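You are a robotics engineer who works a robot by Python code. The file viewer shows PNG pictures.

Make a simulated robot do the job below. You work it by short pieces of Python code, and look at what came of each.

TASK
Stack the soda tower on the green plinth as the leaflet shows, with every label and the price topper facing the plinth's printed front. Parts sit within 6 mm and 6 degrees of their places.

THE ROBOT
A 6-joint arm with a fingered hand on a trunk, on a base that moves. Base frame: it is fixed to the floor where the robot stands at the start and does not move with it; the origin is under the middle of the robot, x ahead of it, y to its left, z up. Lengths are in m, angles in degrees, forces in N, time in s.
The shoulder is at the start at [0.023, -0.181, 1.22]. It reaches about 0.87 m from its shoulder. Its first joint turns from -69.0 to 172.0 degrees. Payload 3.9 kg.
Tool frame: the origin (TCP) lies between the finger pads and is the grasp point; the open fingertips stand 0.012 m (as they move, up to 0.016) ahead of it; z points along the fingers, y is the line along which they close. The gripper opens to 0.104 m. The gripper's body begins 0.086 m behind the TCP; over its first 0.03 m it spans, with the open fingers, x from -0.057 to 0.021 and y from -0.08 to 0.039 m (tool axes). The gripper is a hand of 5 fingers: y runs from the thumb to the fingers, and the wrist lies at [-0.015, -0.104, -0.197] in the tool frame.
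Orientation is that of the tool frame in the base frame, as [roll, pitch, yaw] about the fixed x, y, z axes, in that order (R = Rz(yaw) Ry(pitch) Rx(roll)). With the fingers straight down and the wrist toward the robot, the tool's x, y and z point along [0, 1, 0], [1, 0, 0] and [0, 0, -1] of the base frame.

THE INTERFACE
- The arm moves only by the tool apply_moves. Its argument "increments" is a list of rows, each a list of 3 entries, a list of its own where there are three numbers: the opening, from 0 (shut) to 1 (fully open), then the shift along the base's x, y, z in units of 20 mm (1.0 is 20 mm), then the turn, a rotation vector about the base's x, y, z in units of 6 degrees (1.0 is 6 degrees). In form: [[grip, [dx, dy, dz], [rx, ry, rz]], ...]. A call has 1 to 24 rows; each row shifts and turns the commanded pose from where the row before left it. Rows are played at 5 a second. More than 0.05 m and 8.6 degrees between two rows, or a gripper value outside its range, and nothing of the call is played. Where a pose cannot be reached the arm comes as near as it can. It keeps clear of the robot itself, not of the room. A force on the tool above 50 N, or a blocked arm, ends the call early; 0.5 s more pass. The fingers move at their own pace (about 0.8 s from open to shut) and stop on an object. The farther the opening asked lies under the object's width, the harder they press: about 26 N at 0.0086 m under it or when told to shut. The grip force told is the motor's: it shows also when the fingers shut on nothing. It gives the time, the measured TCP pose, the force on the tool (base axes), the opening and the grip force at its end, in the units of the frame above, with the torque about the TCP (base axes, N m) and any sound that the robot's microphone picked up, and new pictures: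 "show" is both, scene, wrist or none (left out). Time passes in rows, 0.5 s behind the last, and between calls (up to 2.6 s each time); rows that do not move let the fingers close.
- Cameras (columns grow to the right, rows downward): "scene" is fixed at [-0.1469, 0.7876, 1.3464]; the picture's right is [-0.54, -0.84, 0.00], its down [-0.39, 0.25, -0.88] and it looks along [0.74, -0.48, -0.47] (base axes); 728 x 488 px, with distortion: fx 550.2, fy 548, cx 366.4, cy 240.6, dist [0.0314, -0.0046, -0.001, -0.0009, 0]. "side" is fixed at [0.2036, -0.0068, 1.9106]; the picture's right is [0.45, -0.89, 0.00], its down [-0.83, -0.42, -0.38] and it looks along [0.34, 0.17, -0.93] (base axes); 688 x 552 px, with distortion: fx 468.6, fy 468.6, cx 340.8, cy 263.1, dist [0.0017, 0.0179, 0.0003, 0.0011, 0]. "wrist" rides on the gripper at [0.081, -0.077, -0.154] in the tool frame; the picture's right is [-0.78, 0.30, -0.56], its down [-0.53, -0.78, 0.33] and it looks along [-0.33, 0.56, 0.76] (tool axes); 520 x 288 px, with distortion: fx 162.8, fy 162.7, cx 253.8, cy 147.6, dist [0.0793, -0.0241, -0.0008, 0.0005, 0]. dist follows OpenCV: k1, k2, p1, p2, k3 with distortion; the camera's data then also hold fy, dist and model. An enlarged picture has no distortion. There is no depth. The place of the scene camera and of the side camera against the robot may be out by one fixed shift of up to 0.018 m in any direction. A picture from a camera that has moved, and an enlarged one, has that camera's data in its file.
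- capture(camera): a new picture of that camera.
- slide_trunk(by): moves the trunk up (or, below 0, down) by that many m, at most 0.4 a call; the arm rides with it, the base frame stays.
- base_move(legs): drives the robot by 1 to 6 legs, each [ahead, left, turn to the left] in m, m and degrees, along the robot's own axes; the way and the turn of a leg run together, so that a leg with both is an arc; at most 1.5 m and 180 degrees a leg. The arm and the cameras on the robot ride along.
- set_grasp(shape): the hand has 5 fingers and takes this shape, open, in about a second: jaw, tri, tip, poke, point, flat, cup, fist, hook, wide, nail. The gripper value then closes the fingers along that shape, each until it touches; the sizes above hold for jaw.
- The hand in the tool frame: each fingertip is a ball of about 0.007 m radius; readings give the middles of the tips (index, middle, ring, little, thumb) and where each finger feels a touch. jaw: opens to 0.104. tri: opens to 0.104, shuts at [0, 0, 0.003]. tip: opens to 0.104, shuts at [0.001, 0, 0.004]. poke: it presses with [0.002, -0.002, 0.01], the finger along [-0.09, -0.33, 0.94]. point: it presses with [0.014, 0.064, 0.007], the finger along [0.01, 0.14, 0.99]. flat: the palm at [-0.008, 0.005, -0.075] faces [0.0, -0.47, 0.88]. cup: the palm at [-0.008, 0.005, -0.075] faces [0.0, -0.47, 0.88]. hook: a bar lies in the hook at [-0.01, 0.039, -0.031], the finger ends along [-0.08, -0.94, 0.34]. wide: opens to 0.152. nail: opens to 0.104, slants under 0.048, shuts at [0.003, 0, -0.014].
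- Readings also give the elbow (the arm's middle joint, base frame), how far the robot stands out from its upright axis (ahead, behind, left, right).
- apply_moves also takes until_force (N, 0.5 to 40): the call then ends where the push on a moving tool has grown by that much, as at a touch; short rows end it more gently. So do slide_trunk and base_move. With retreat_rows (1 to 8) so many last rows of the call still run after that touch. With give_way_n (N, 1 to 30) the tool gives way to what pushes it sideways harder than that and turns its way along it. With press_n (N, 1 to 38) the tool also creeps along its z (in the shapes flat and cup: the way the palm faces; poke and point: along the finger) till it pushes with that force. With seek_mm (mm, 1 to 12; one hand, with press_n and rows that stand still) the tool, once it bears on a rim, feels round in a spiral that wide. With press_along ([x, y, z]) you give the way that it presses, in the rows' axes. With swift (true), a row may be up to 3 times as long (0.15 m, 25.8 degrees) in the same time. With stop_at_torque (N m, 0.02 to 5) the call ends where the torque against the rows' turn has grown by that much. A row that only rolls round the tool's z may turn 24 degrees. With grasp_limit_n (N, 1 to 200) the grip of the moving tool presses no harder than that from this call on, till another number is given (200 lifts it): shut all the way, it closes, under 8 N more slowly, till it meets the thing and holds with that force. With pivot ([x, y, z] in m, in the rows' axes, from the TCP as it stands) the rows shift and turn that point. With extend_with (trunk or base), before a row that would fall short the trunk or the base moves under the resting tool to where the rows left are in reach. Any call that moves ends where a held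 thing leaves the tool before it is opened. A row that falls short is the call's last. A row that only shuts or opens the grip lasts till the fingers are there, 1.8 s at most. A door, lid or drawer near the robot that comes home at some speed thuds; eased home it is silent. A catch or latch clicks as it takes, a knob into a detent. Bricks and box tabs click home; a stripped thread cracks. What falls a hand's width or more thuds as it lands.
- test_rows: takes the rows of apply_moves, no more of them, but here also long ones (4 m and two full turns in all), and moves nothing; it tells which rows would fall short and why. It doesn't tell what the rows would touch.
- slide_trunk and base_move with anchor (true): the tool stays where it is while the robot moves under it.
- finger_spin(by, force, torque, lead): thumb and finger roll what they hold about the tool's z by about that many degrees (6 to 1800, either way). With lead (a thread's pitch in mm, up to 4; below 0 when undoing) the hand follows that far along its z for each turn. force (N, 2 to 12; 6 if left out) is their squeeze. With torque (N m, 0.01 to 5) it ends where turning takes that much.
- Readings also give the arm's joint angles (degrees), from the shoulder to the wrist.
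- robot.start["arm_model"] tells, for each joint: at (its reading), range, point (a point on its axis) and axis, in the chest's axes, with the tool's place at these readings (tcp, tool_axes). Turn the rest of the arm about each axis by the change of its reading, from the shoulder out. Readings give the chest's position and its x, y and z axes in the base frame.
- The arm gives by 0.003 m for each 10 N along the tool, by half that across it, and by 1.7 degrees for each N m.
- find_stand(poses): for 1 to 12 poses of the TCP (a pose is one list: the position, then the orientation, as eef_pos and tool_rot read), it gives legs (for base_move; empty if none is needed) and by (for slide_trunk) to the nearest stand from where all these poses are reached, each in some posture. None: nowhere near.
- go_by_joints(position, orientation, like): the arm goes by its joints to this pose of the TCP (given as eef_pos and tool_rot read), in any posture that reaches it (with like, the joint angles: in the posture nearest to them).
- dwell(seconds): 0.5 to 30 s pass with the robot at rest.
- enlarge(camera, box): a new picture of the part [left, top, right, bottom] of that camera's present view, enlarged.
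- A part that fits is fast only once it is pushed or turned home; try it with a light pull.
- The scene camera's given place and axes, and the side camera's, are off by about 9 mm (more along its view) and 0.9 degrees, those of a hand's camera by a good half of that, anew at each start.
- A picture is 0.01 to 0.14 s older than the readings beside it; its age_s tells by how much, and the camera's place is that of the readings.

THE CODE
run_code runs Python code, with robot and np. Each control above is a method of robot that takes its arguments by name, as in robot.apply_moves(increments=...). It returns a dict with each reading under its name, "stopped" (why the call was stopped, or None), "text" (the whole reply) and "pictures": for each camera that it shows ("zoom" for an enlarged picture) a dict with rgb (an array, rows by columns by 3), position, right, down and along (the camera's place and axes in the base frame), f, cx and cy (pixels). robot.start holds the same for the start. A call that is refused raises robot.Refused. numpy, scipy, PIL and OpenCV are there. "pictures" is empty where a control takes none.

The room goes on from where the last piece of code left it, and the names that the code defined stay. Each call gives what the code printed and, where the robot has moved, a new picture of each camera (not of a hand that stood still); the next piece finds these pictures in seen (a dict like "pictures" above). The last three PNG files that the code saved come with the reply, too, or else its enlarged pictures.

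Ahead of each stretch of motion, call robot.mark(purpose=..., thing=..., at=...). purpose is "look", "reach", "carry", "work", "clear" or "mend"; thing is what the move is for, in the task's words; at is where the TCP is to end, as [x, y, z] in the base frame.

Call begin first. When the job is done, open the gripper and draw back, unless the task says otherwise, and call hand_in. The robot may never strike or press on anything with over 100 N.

Request:
begin()

```text
The code runs in /workdir/runs/start0.
clock: 0.0
eef_pos: [0.5317, -0.4701, 0.9388]
tool_rot: [-179.8, 0.0, 90.0]
force: [-0.3, 0.4, -0.7]
wrist_torque: [0.01, 0.03, -0.01]
finger_gap: 0.1035
grip_force: 0.1
shape: jaw
fingertips: [[0.0062, 0.0588, 0.0026], [-0.0112, 0.0587, 0.0035], [-0.0282, 0.0588, 0.0003], [-0.0439, 0.0564, -0.0188], [0.0007, -0.059, 0.0018]]
joint angles: [26.1, 45.3, 0.0, 94.8, 44.5, -79.8, 3.4]
elbow: [0.1433, -0.4151, 1.0182]
trunk travel left (down, up): [-0.325, 0.132]
robot x, y, heading: [0.0051, 0.0016, 0.1]
stands out: [0.608, 0.284, 0.284, 0.533]
chest position: [-0.0158, -0.0039, 1.2209]
chest axes: [[0.9988, 0.0002, -0.0485], [0.0, 1.0, 0.0037], [0.0485, -0.0037, 0.9988]]
at 0 s; pictures: scene, wrist, side
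```

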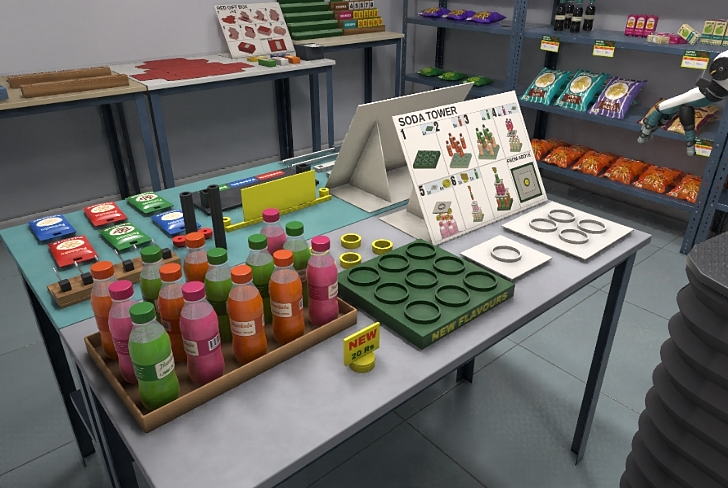

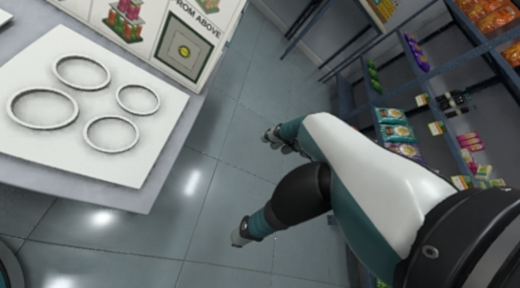

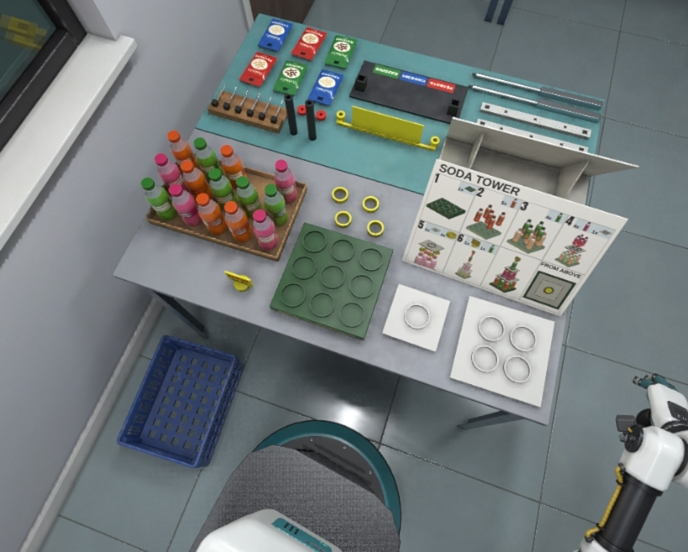

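```python
from PIL import Image
import cv2, json
def save(p,name,sc=1):
    im=Image.fromarray(p['rgb'].astype(np.uint8))
    if sc!=1: im=im.resize((int(im.width*sc),int(im.height*sc)),Image.LANCZOS)
    im.save(name)
r=robot.enlarge(camera='scene',box=[385,80,555,250]); print(r['text'])
z=r['pictures']['zoom']; print({k:v for k,v in z.items() if k!='rgb'}, z['rgb'].shape); save(z,'a.png')
r=robot.enlarge(camera='side',box=[400,150,630,320]); z=r['pictures']['zoom']; save(z,'b.png')
print(robot.start.keys()); print(robot.start['arm_model'])
for c in robot.start['pictures']:
    print(c,{k:v for k,v in robot.start['pictures'][c].items() if k!='rgb'})
```

```text
2.85 times; it has an f, cx and cy of its own
{'position': array([-0.1469,  0.7876,  1.3464]), 'right': array([-0.5438, -0.8392,  0.    ]), 'down': array([-0.3934,  0.2549, -0.8833]), 'along': array([ 0.7413, -0.4804, -0.4687]), 'f': 1569.4, 'cx': 69.1, 'cy': 458.3, 'age_s': 0.07} (485, 728, 3)
dict_keys(['stopped', 'text', 'clock', 'eef_pos', 'tool_rot', 'force', 'wrist_torque', 'finger_gap', 'grip_force', 'shape', 'fingertips', 'joint angles', 'elbow', 'trunk travel left (down, up)', 'robot x, y, heading', 'stands out', 'chest position', 'chest axes', 'pictures', 'arm_model'])
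{'at': [26.13, 45.3, 0.0, 94.82, 44.45, -79.84, 3.37], 'range': [[-66.0, 170.0], [-23.0, 147.0], [0.0, 0.0], [2.0, 144.0], [-164.0, 164.0], [-115.0, 115.0], [-172.0, 172.0]], 'point': [[0.0386, -0.1071, 0.0014], [0.0386, -0.1768, 0.0017], [0.0694, -0.2476, -0.0607], [0.1681, -0.4127, -0.1931], [0.2637, -0.428, -0.163], [0.4454, -0.477, -0.0587], [0.4806, -0.4773, -0.101]], 'axis': [[-0.0002, -1.0, 0.0037], [-0.8973, -0.0015, -0.4414], [0.0, 0.0, 0.0], [-0.3139, -0.701, 0.6404], [0.8681, 0.0613, 0.4926], [0.0453, -0.998, 0.0445], [0.6397, -0.0052, -0.7686]], 'slides': [False, False, False, False, False, False, False], 'tcp': [0.5593, -0.4633, -0.2508], 'tool_axes': [[-0.0001, 1.0, -0.0068], [0.9988, 0.0004, 0.0483], [0.0483, -0.0068, -0.9988]]}
scene {'position': array([-0.1469,  0.7876,  1.3464]), 'right': array([-0.5438, -0.8392,  0.    ]), 'down': array([-0.3934,  0.2549, -0.8833]), 'along': array([ 0.7413, -0.4804, -0.4687]), 'f': 550.2, 'cx': 366.4, 'cy': 240.6, 'fy': 548.0, 'dist': array([ 0.0314, -0.0046, -0.001 , -0.0009,  0.    ]), 'model': 'radial', 'age_s': 0.07}
wrist {'position': array([ 0.4557, -0.3881,  1.0916]), 'right': array([ 0.2979, -0.7761,  0.5557]), 'down': array([-0.7766, -0.5356, -0.3318]), 'along': array([ 0.5551, -0.3327, -0.7623]), 'f': 162.8, 'cx': 253.8, 'cy': 147.6, 'fy': 162.7, 'dist': array([ 0.0793, -0.0241, -0.0008,  0.0005,  0.    ]), 'model': 'radial', 'age_s': 0.085}
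side {'position': array([ 0.2036, -0.0068,  1.9106]), 'right': array([ 0.4541, -0.8909,  0.    ]), 'down': array([-0.8255, -0.4208, -0.3762]), 'along': array([ 0.3352,  0.1708, -0.9265]), 'f': 468.6, 'cx': 340.8, 'cy': 263.1, 'fy': 468.6, 'dist': array([0.0017, 0.0179, 0.0003, 0.0011, 0.    ]), 'model': 'radial', 'age_s': 0.073}
at 0 s; pictures: a.png, b.png
```

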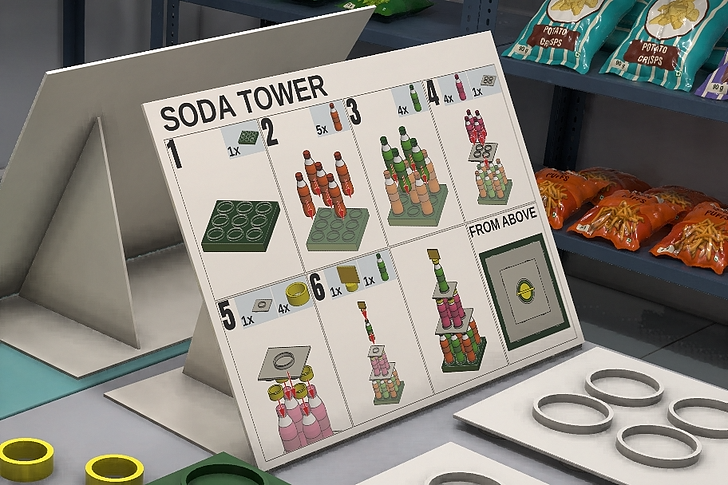

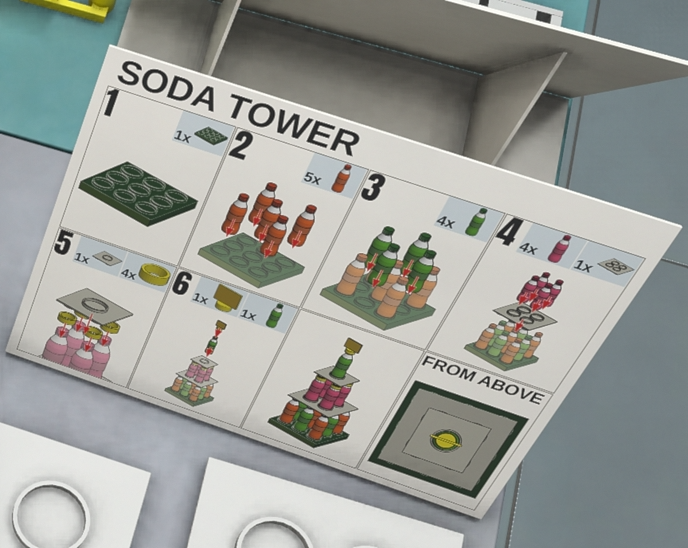

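```python
def zoom(cam,box,name=None,sc=1):
    r=robot.enlarge(camera=cam,box=box); z=r['pictures']['zoom']
    if name: save(z,name,sc)
    return z
z=zoom('side',[455,185,545,257],'a.png',1.5)
z=zoom('side',[405,215,495,287],'b.png',1.5)
z=zoom('side',[485,235,585,315],'c.png',1.5)
```

```text
at 0 s; pictures: a.png, b.png, c.png
```

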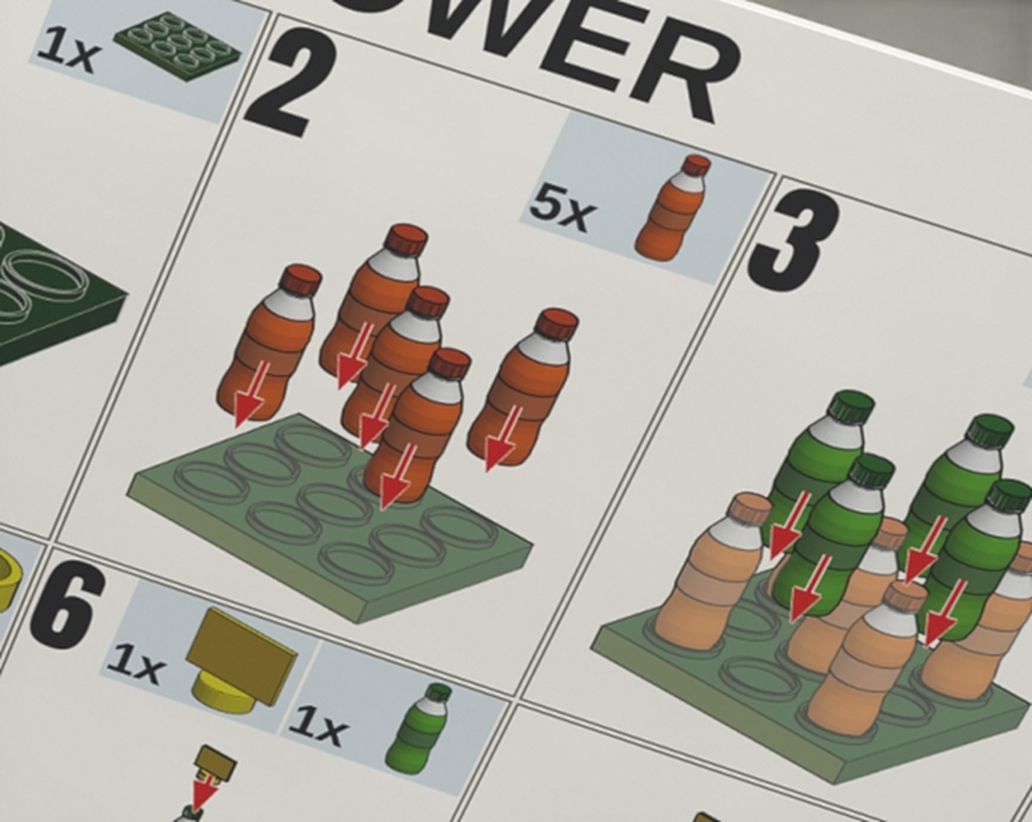

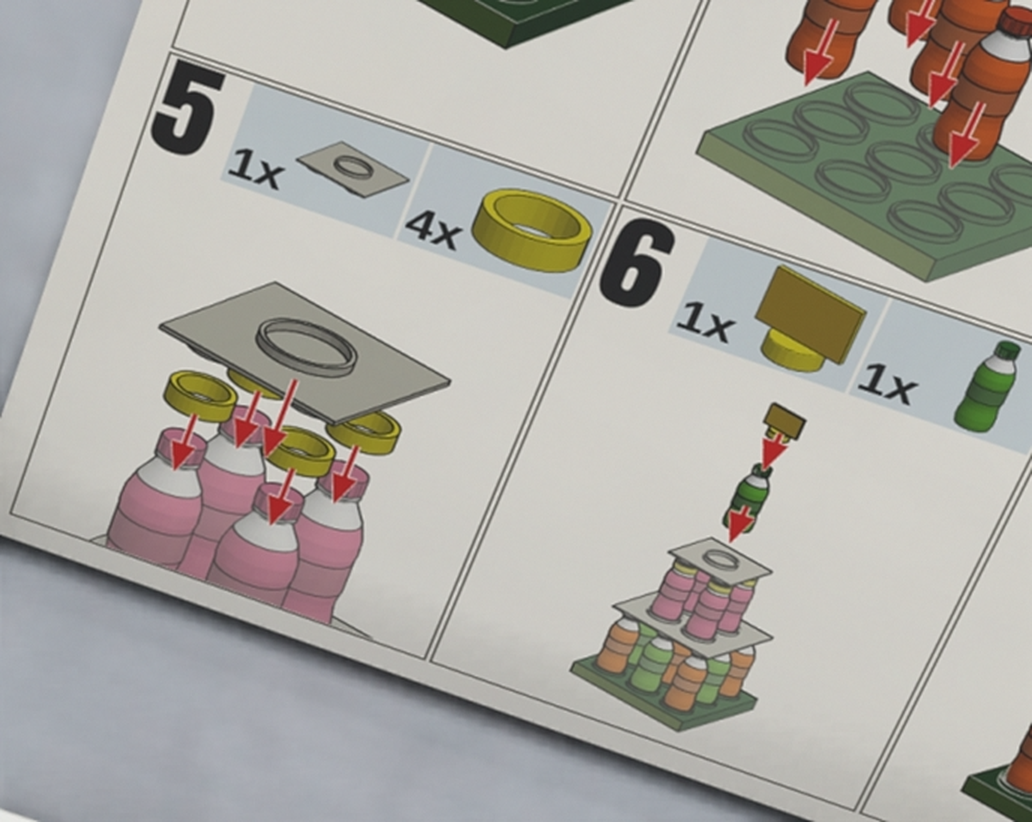

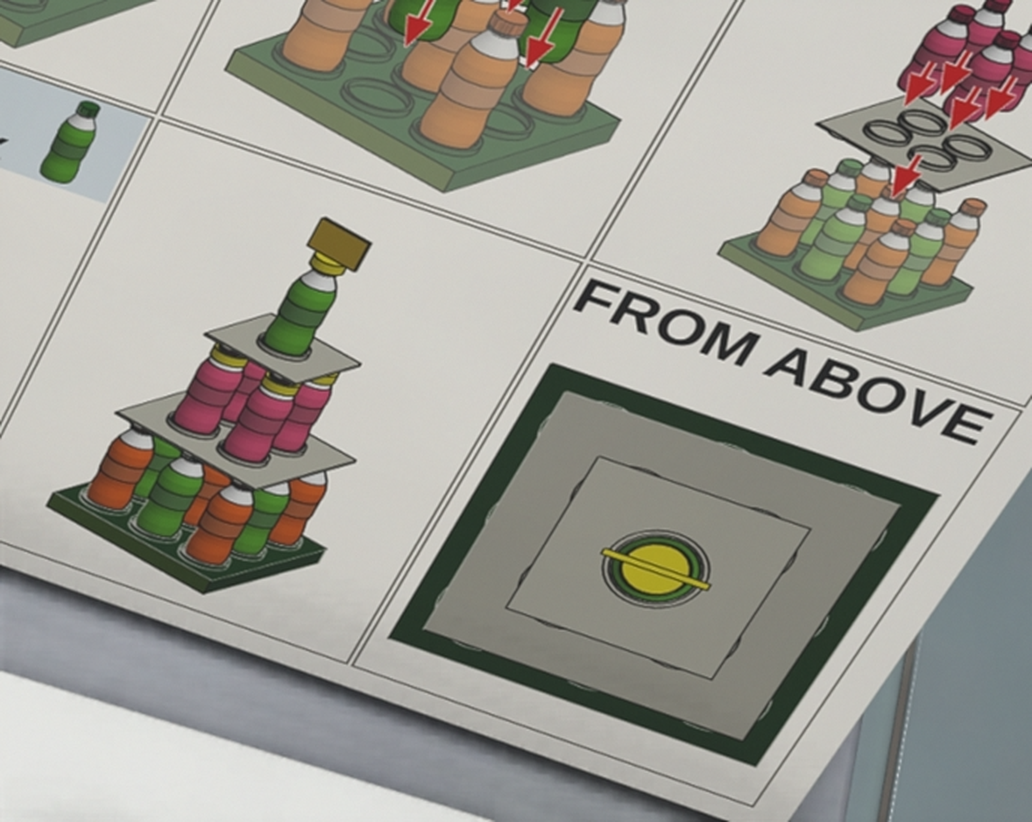

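```python
z=zoom('side',[540,205,630,277],'a.png',1.5)
z=zoom('scene',[410,160,510,240],'b.png',1.5)
z=zoom('scene',[425,95,535,175],'c.png',1.5)
```

```text
at 0 s; pictures: a.png, b.png, c.png
```

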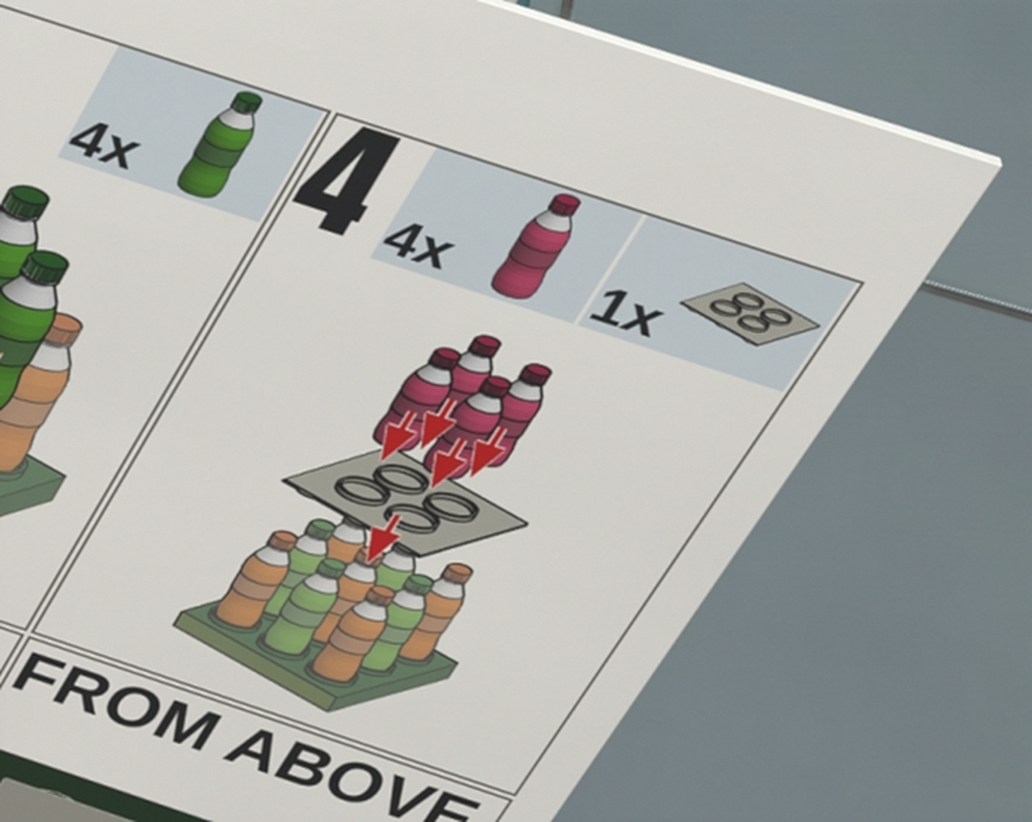

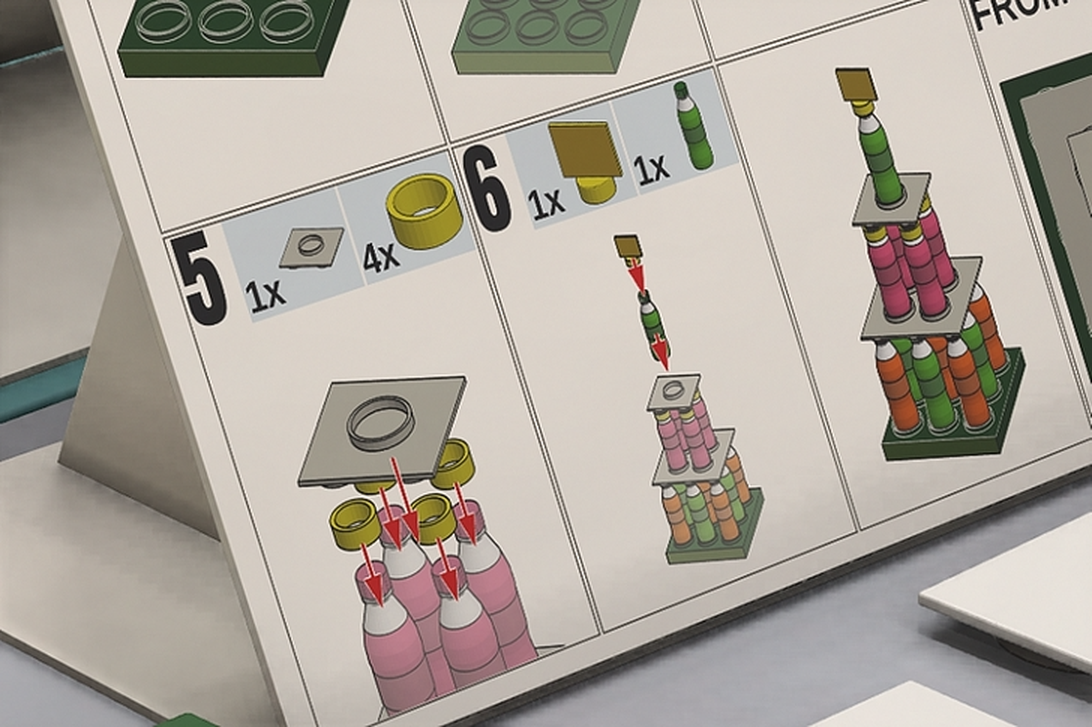

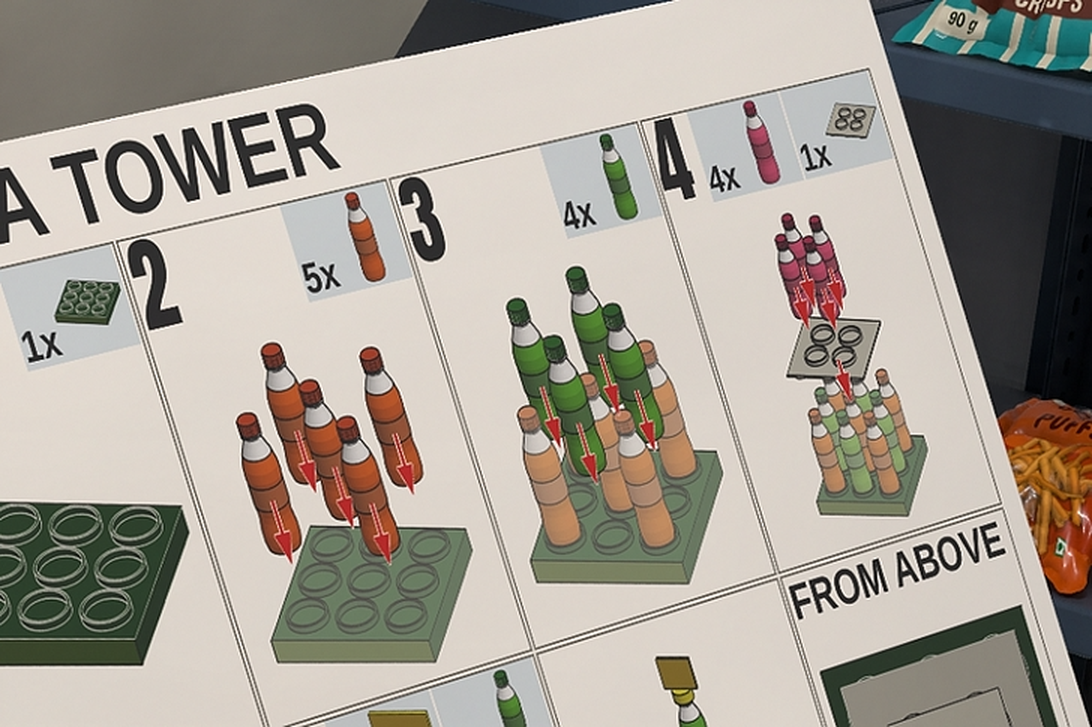

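```python
z=zoom('side',[130,120,320,272],'a.png',1.5)
z=zoom('scene',[75,195,375,430],'b.png',1.5)
z=zoom('scene',[320,205,640,400],'c.png',1.5)
```

```text
at 0 s; pictures: a.png, b.png, c.png
```

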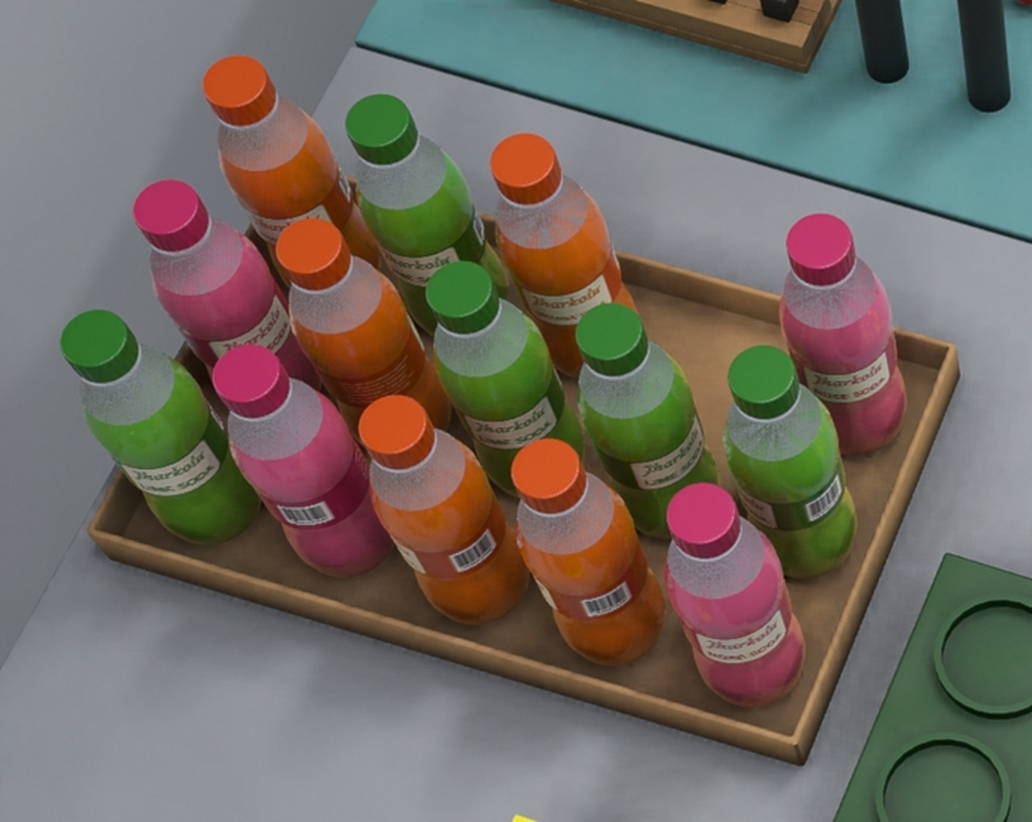

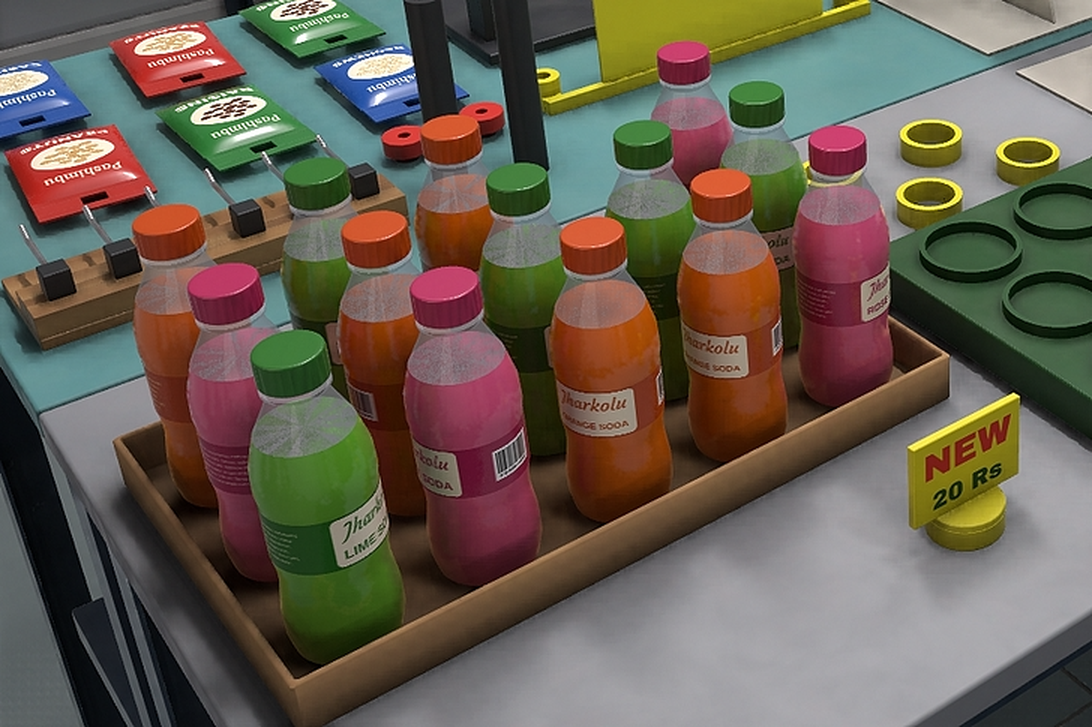

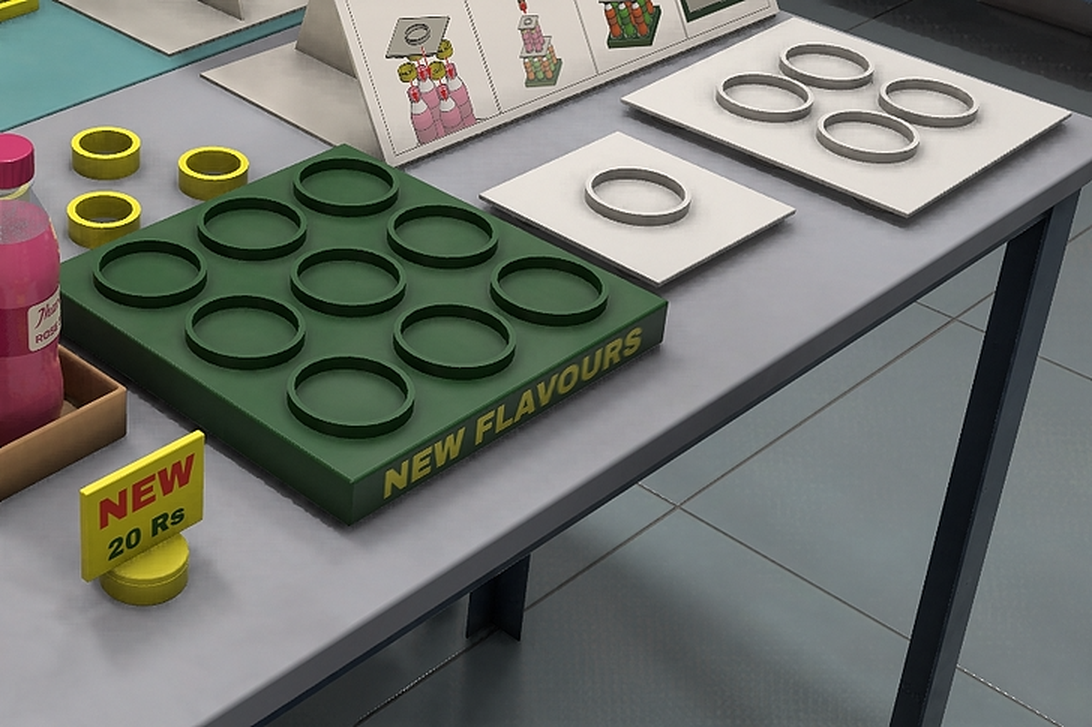

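```python
from scipy.spatial.transform import Rotation as Rot
from scipy.optimize import least_squares
import copy
np.set_printoptions(precision=4,suppress=True,linewidth=150)
def camR(p): 
    M=np.array([p['right'],p['down'],p['along']],float)
    U,S,Vt=np.linalg.svd(M); return U@Vt
def proj(p,P):
    P=np.atleast_2d(P); Q=(P-p['position'])@camR(p).T
    x=Q[:,0]/Q[:,2]; y=Q[:,1]/Q[:,2]
    if 'dist' in p and p['dist'] is not None:
        k1,k2,p1,p2,k3=p['dist']; r2=x*x+y*y; d=1+k1*r2+k2*r2**2+k3*r2**3
        x,y=x*d+2*p1*x*y+p2*(r2+2*x*x), y*d+p1*(r2+2*y*y)+2*p2*x*y
    return np.c_[p['f']*x+p['cx'],p.get('fy',p['f'])*y+p['cy']]
def ray(p,uv):
    uv=np.atleast_2d(uv).astype(float)
    K=np.array([[p['f'],0,p['cx']],[0,p.get('fy',p['f']),p['cy']],[0,0,1]])
    d=p.get('dist'); d=np.zeros(5) if d is None else np.array(d,float)
    n=cv2.undistortPointsIter(uv.reshape(-1,1,2),K,d,None,None,(3,50,1e-9)).reshape(-1,2)
    D=np.c_[n,np.ones(len(n))]@camR(p); return D/np.linalg.norm(D,axis=1)[:,None]
def onz(p,uv,z):
    D=ray(p,uv); t=(z-p['position'][2])/D[:,2]; return p['position']+D*t[:,None]
def tri(obs):
    A=np.zeros((3,3));b=np.zeros(3);L=[]
    for p,uv in obs:
        d=ray(p,uv)[0]; M=np.eye(3)-np.outer(d,d); A+=M; b+=M@p['position'];L.append((M,p['position']))
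    X=np.linalg.solve(A,b); return X,[np.linalg.norm(M@(X-o)) for M,o in L]
S0=robot.start['pictures']
pts={'pl_FL':((421,337),(270,306)),'pl_FR':((515,285),(364,336)),'pl_BR':((419,239),(393,248)),'pl_BL':((338,281),(304,223)),
'tL_FL':((585,259.5),(450,378)),'tL_FR':((633,231),(540,407)),'tL_BL':((502,226),(469,296)),
'tS_FL':((512,278.5),(382,333)),'tS_FR':((552,259),(436,351)),'tS_BL':((461,254),(399,284)),
'capG':((143,311),(148,184)),'capP':((320,241),(259,215)),'capP2':((271,213),(281,164))}
for k,(a,b) in pts.items():
    print(k,*tri([(S0['scene'],a),(S0['side'],b)]))
z=zoom('side',[260,175,460,360],'a.png',1.5); print({k:v for k,v in z.items() if k!='rgb'}, z['rgb'].shape)
z=zoom('side',[375,270,575,420],'b.png',1.5)
z=zoom('scene',[450,190,645,290],'c.png',1.5)
```

```text
pl_FL [0.4281 0.3085 0.7691] [np.float64(0.0028479208212682057), np.float64(0.0028479208212681957)]
pl_FR [0.4611 0.0596 0.7716] [np.float64(0.008620438161457694), np.float64(0.00862043816145774)]
pl_BR [0.7122 0.0958 0.7714] [np.float64(0.005732933947375515), np.float64(0.005732933947375464)]
pl_BL [0.6666 0.3384 0.7699] [np.float64(0.010752173962300765), np.float64(0.010752173962300585)]
tL_FL [ 0.4696 -0.1682  0.7518] [np.float64(0.00607586717387573), np.float64(0.0060758671738756756)]
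tL_FR [ 0.5031 -0.3846  0.7473] [np.float64(0.008074449479849597), np.float64(0.008074449479849677)]
tL_BL [ 0.6839 -0.1345  0.754 ] [np.float64(0.0074657442919906485), np.float64(0.007465744291990583)]
tS_FL [0.495  0.0254 0.7556] [np.float64(0.005412320935751499), np.float64(0.00541232093575159)]
tS_FR [ 0.5141 -0.1139  0.7496] [np.float64(0.00777617748455426), np.float64(0.007776177484554374)]
tS_BL [0.6331 0.0404 0.7531] [np.float64(0.0065525716842238435), np.float64(0.006552571684223727)]
capG [0.5398 0.7039 0.9059] [np.float64(0.001967572127122865), np.float64(0.0019675721271229093)]
capP [0.5857 0.408  0.9108] [np.float64(0.001742732506688949), np.float64(0.0017427325066887852)]
capP2 [0.7343 0.4315 0.9115] [np.float64(0.002786224339294932), np.float64(0.0027862243392950624)]
{'position': array([ 0.2036, -0.0068,  1.9106]), 'right': array([ 0.4541, -0.8909,  0.    ]), 'down': array([-0.8255, -0.4208, -0.3762]), 'along': array([ 0.3352,  0.1708, -0.9265]), 'f': 1387.7, 'cx': 287.4, 'cy': 260.8, 'age_s': 0.073} (548, 688, 3)
at 0 s; pictures: a.png, b.png, c.png
```

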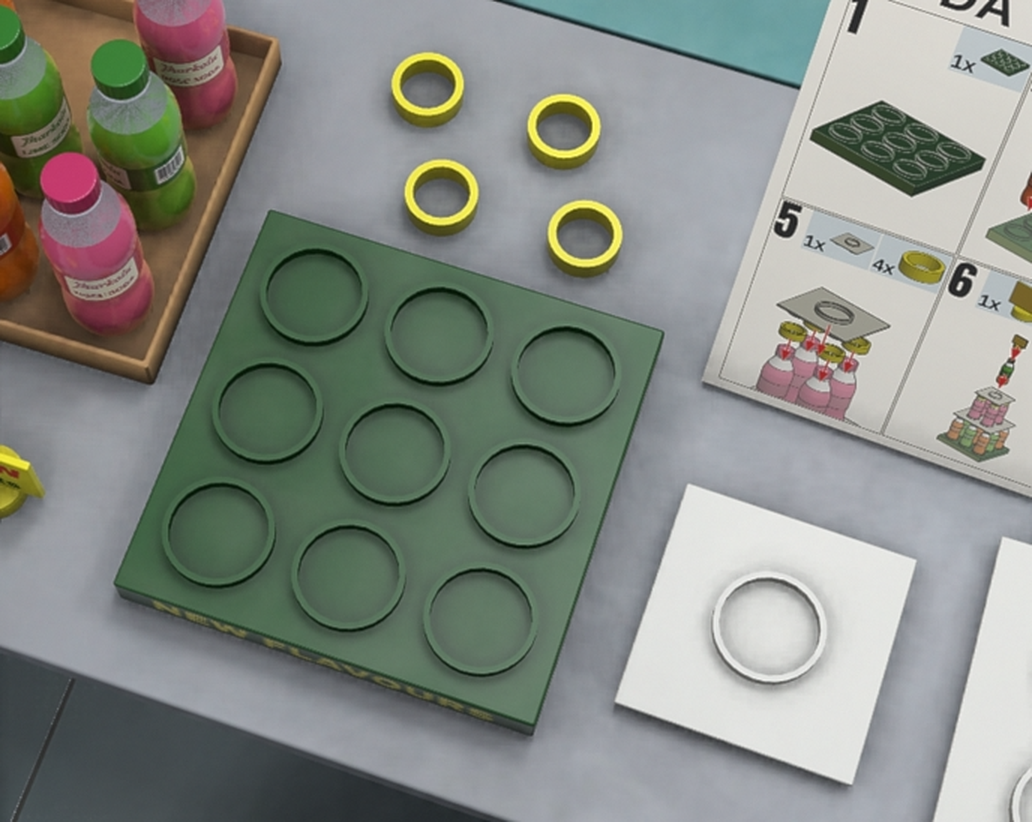

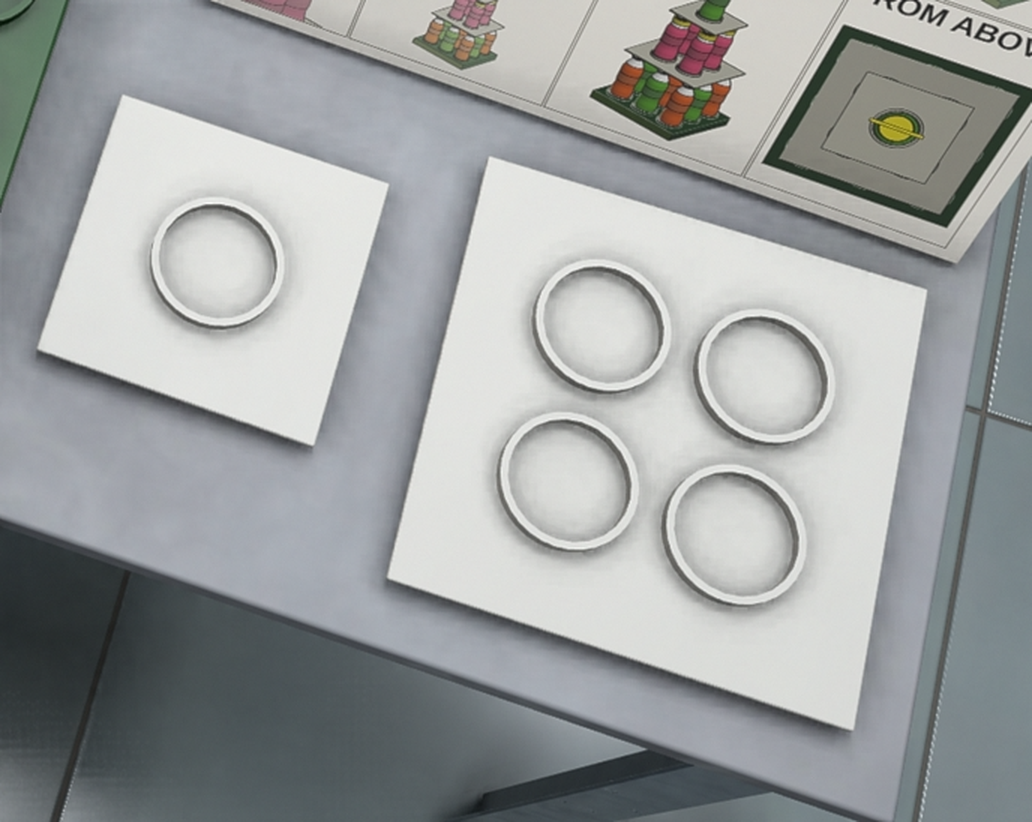

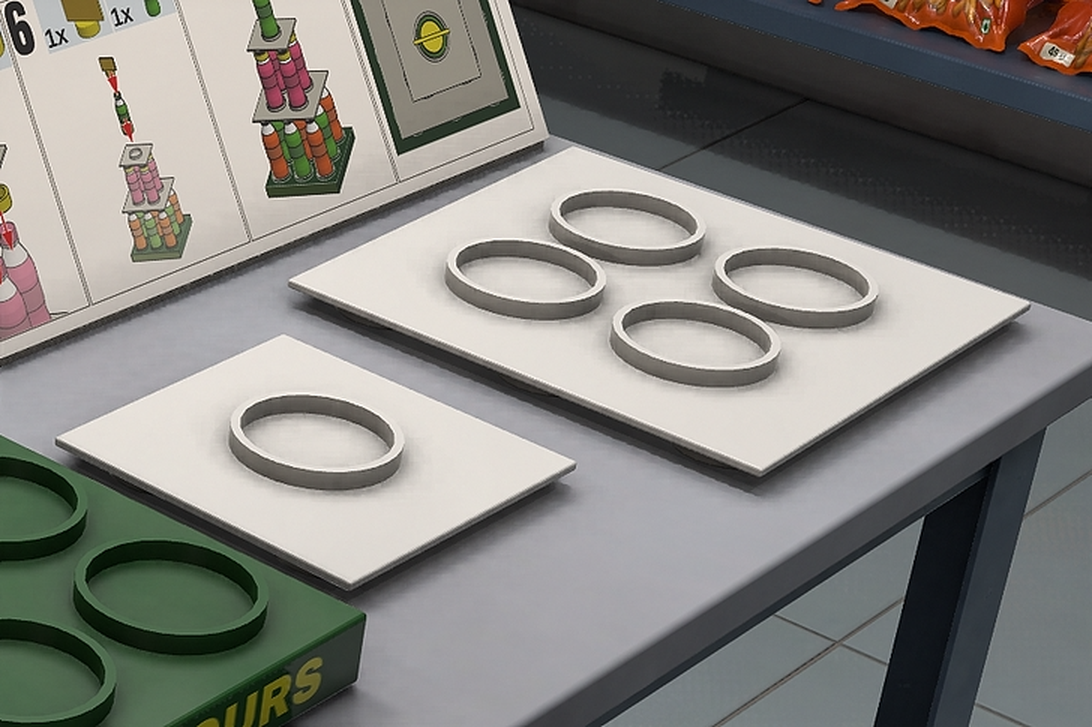

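```python
def mosaic(cam,box,scale=5.0):
    base=S0[cam]; W,H=(728,488) if cam=='scene' else (688,552)
    tw,th=W/scale,H/scale
    f=base['f']*scale
    l,t,r_,b=box
    w,h=int((r_-l)*scale),int((b-t)*scale)
    cx,cy=(base['cx']-l)*scale,(base['cy']-t)*scale
    out=np.zeros((h,w,3),np.float32); wt=np.zeros((h,w),np.float32)
    nx=max(1,int(np.ceil((r_-l-tw*0.15)/(tw*0.85)))); ny=max(1,int(np.ceil((b-t-th*0.15)/(th*0.85))))
    xs=np.linspace(l,max(l,r_-tw),nx) if nx>1 else [(l+r_-tw)/2]; ys=np.linspace(t,max(t,b-th),ny) if ny>1 else [(t+b-th)/2]
    for x in xs:
        for y in ys:
            x=min(max(x,0),W-tw); y=min(max(y,0),H-th)
            z=robot.enlarge(camera=cam,box=[int(x),int(y),int(x+tw),int(y+th)])['pictures']['zoom']
            s=f/z['f']; M=np.array([[s,0,cx-s*z['cx']],[0,s,cy-s*z['cy']]])
            im=z['rgb'].astype(np.float32); hh,ww=im.shape[:2]
            m=np.minimum.outer(np.minimum(np.arange(hh),np.arange(hh)[::-1]),np.minimum(np.arange(ww),np.arange(ww)[::-1])).astype(np.float32)
            m=np.clip(m-1,0,30)**2
            a=cv2.warpAffine(im,M,(w,h),flags=cv2.INTER_CUBIC); mm=cv2.warpAffine(m,M,(w,h))
            out+=a*mm[...,None]; wt+=mm
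    out=np.clip(out/np.maximum(wt,1e-6)[...,None],0,255).astype(np.uint8)
    return dict(rgb=out,position=np.array(z['position']),right=z['right'],down=z['down'],along=z['along'],f=f,cx=cx,cy=cy,cam=cam)
import time;t0=time.time()
Ms=mosaic('side',[110,110,688,440]); Mc=mosaic('scene',[60,40,728,440])
print(time.time()-t0,Ms['rgb'].shape,Mc['rgb'].shape)
save(Ms,'a.png',0.5); save(Mc,'b.png',0.45)
```

```text
90.10984253883362 (1650, 2890, 3) (2000, 3340, 3)
at 0 s; pictures: a.png, b.png
```

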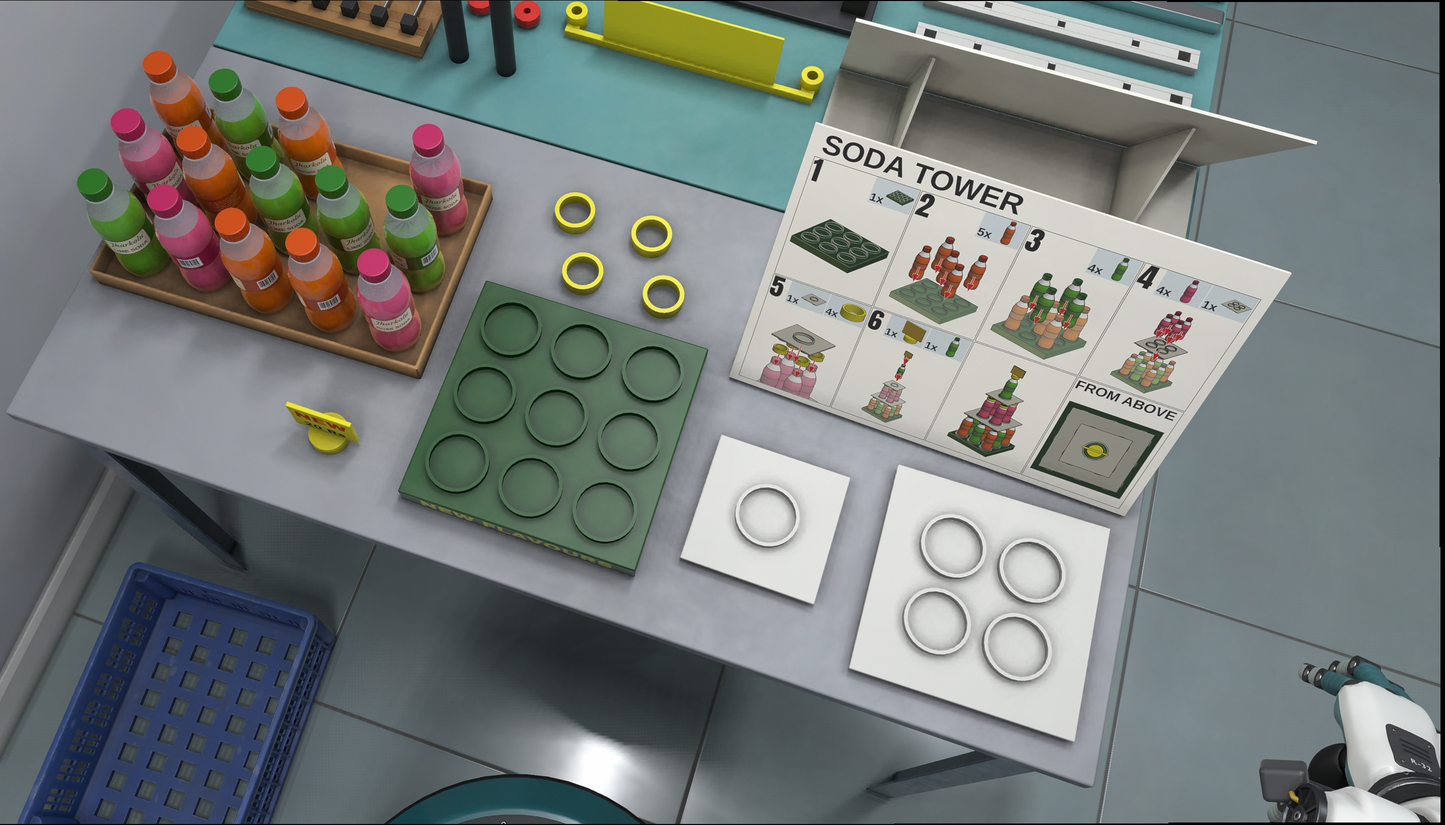

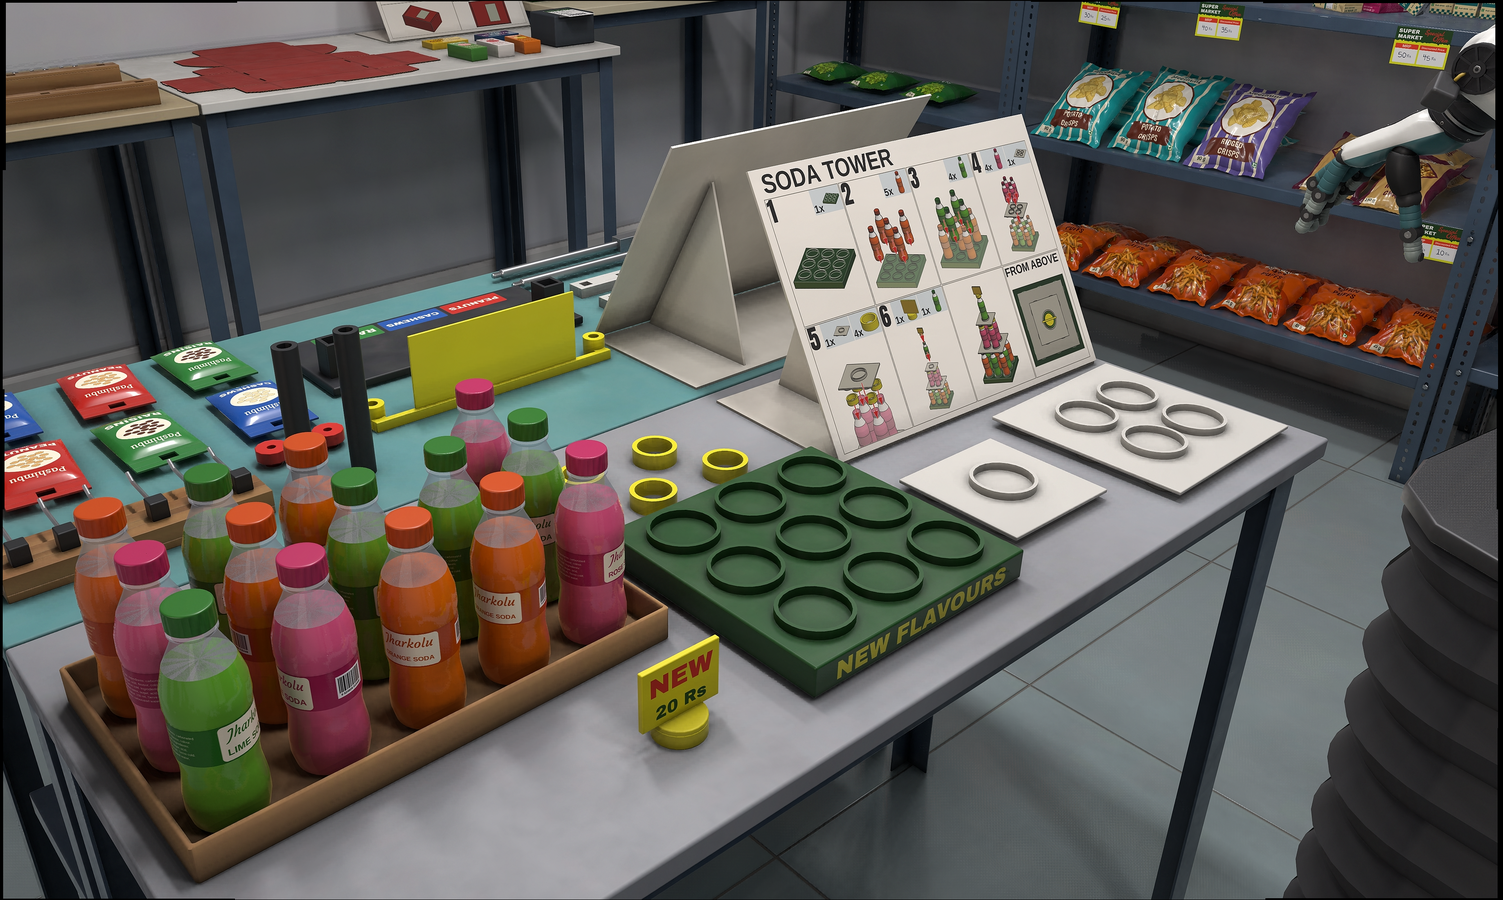

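```python
def adj(p,d):
    q=dict(p); Rm=Rot.from_rotvec(d[3:6]).as_matrix()
    q['position']=np.array(p['position'])+d[:3]
    M=camR(p)@Rm.T; q['right'],q['down'],q['along']=M
    return q
caps_s={'f1':(93,181),'f2':(163,197),'f3':(231,220),'f4':(302,241),'f5':(373,262),'m1':(126,121),'m2':(192,138),'m3':(261,158),'m4':(331,177),'m5':(401,197),'b1':(158,63),'b2':(224,80),'b3':(291,99),'b5':(428,136)}
caps_c={'f1':(187,604),'f2':(301,557),'f3':(407,519),'f4':(502,484),'f5':(586,450),'m1':(141,554),'m2':(250,516),'m3':(353,479),'m4':(445,447),'m5':(527,418),'b1':(99,510),'b2':(207,475),'b3':(305,444),'b5':(475,388)}
col=dict(f1='G',f2='P',f3='O',f4='O',f5='P',m1='P',m2='O',m3='G',m4='G',m5='G',b1='O',b2='G',b3='O',b5='P')
P={k:(caps_s[k],caps_c[k],'cap') for k in caps_s}
P.update({'pFL':((399.5,492),(817,667),'pl'),'pFR':((635,570),(1023,548),'pl'),'pBR':((708,349),(810,446),'pl'),
'LFL':((849,667),(1181,492),'tr'),'LFR':((1074,740),(1287,427),'tr'),'LBL':((898,465),(993,419),'tr'),'LBR':((1110,528),(1107,364),'tr'),
'SFL':((680.5,558),(1018,538),'tr'),'SFR':((813,603),(1106,490),'tr'),'SBL':((722,435),(900,482),'tr'),'SBR':((850,477),(990,439),'tr'),
'lfTL':((816,122),(747,171),None),'lfTR':((1291,272),(1021,115),None),'l2TL':((857,19),(672,146),None),'l2TR':((1317,142),(931,95),None),
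'c2':((651,233),(654,446),'co'),'c3':((582,270),(653,490),'co'),'c4':((663,293),(724,460),'co'),
'tabFR':((1091,785),(1326,438),'tab')})
keys=list(P)
X0=np.array([tri([(Ms,np.array(P[k][0])/0.5),(Mc,np.array(P[k][1])/0.45)])[0] for k in keys])
def res(v):
    a=adj(Ms,v[:6]); b=adj(Mc,v[6:12]); X=v[12:].reshape(-1,3)
    r=[(proj(a,X)-np.array([P[k][0] for k in keys])/0.5).ravel()/1.5,(proj(b,X)-np.array([P[k][1] for k in keys])/0.45).ravel()/1.5]
    for g in ['cap','pl','tr','co']:
        zz=X[[i for i,k in enumerate(keys) if P[k][2]==g],2]; r.append((zz-zz.mean())/0.0003)
    r+= [v[:3]/0.007,v[3:6]/0.009,v[6:9]/0.007,v[9:12]/0.009]
    return np.concatenate(r)
s=least_squares(res,np.r_[np.zeros(12),X0.ravel()],x_scale=0.01)
print(s.x[:12],np.sqrt(np.mean(s.fun**2)))
X=dict(zip(keys,s.x[12:].reshape(-1,3)))
for k in keys: print(k,X[k])
dS,dC=s.x[:6],s.x[6:12]
```

```text
[-0.0053  0.0016  0.0052  0.0052 -0.0011 -0.0008  0.0053 -0.0016 -0.0052 -0.0036 -0.0083  0.0068] 0.47253054421089163
f1 [0.5362 0.709  0.9208]
f2 [0.5518 0.636  0.9208]
f3 [0.5604 0.5621 0.9208]
f4 [0.5713 0.4878 0.9207]
f5 [0.5833 0.4145 0.9209]
m1 [0.6094 0.7207 0.9209]
m2 [0.6217 0.6492 0.9208]
m3 [0.6335 0.5741 0.9209]
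m4 [0.6456 0.4999 0.9208]
m5 [0.6573 0.4268 0.9208]
b1 [0.6834 0.7331 0.9209]
b2 [0.6957 0.6594 0.9208]
b3 [0.7068 0.5856 0.9208]
b5 [0.7309 0.4381 0.9208]
pFL [0.4235 0.3153 0.7848]
pFR [0.4588 0.0686 0.7849]
pBR [0.7069 0.1039 0.7848]
LFL [ 0.4708 -0.1561  0.7651]
LFR [ 0.5037 -0.3695  0.7648]
LBL [ 0.6842 -0.1236  0.7649]
LBR [ 0.7177 -0.3388  0.765 ]
SFL [0.4947 0.0344 0.765 ]
SFR [ 0.5126 -0.1009  0.765 ]
SBL [0.632  0.0519 0.7648]
SBR [ 0.6499 -0.0848  0.765 ]
lfTL [0.848  0.0869 1.0238]
lfTR [ 0.8909 -0.3346  1.0211]
l2TL [0.9718 0.0969 1.0245]
l2TR [ 1.032  -0.3226  1.0215]
c2 [0.8127 0.22   0.771 ]
c3 [0.7362 0.2674 0.771 ]
c4 [0.751  0.1764 0.7709]
tabFR [ 0.4756 -0.3996  0.7544]
at 0 s; pictures: none, as the robot has not moved
```

```python
def crop(M,box,name,sc=1.0,ov=None,grid=0):
    l,t,r_,b=[int(x) for x in box]
    im=M['rgb'][max(t,0):b,max(l,0):r_]; l=max(l,0);t=max(t,0)
    im=cv2.resize(im,None,fx=sc,fy=sc,interpolation=cv2.INTER_CUBIC) if sc!=1 else im.copy()
    im=np.ascontiguousarray(im)
    if ov is not None:
        for uv,c in ov:
            for u,v in np.atleast_2d(uv):
                if np.isfinite(u) and abs(u)<1e5 and abs(v)<1e5:
                    cv2.circle(im,(int(round(((u-l+0.5)*sc-0.5)*16)),int(round(((v-t+0.5)*sc-0.5)*16))),20,c,-1,cv2.LINE_AA,4)
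    if name: Image.fromarray(im).save(name)
    return im
def hcat(ims,name=None):
    h=max(i.shape[0] for i in ims); o=np.hstack([np.pad(i,((0,h-i.shape[0]),(0,4),(0,0))) for i in ims])
    if name: Image.fromarray(o).save(name)
    return o
def vcat(ims,name=None):
    w=max(i.shape[1] for i in ims); o=np.vstack([np.pad(i,((0,4),(0,w-i.shape[1]),(0,0))) for i in ims])
    if name: Image.fromarray(o).save(name)
    return o
hcat([crop(Mc,[1390,1390,1630,1690],None,3),crop(Ms,[550,780,750,930],None,3)],'a.png')
hcat([crop(Mc,[2850,200,3300,620],None,2),crop(Ms,[2560,1280,2860,1480],None,2.5)],'b.png')
hcat([crop(Mc,[800,1100,1100,1650],None,2),crop(Mc,[1380,950,1700,1160],None,3)],'c.png');
```

```text
at 0 s; pictures: a.png, b.png, c.png
```

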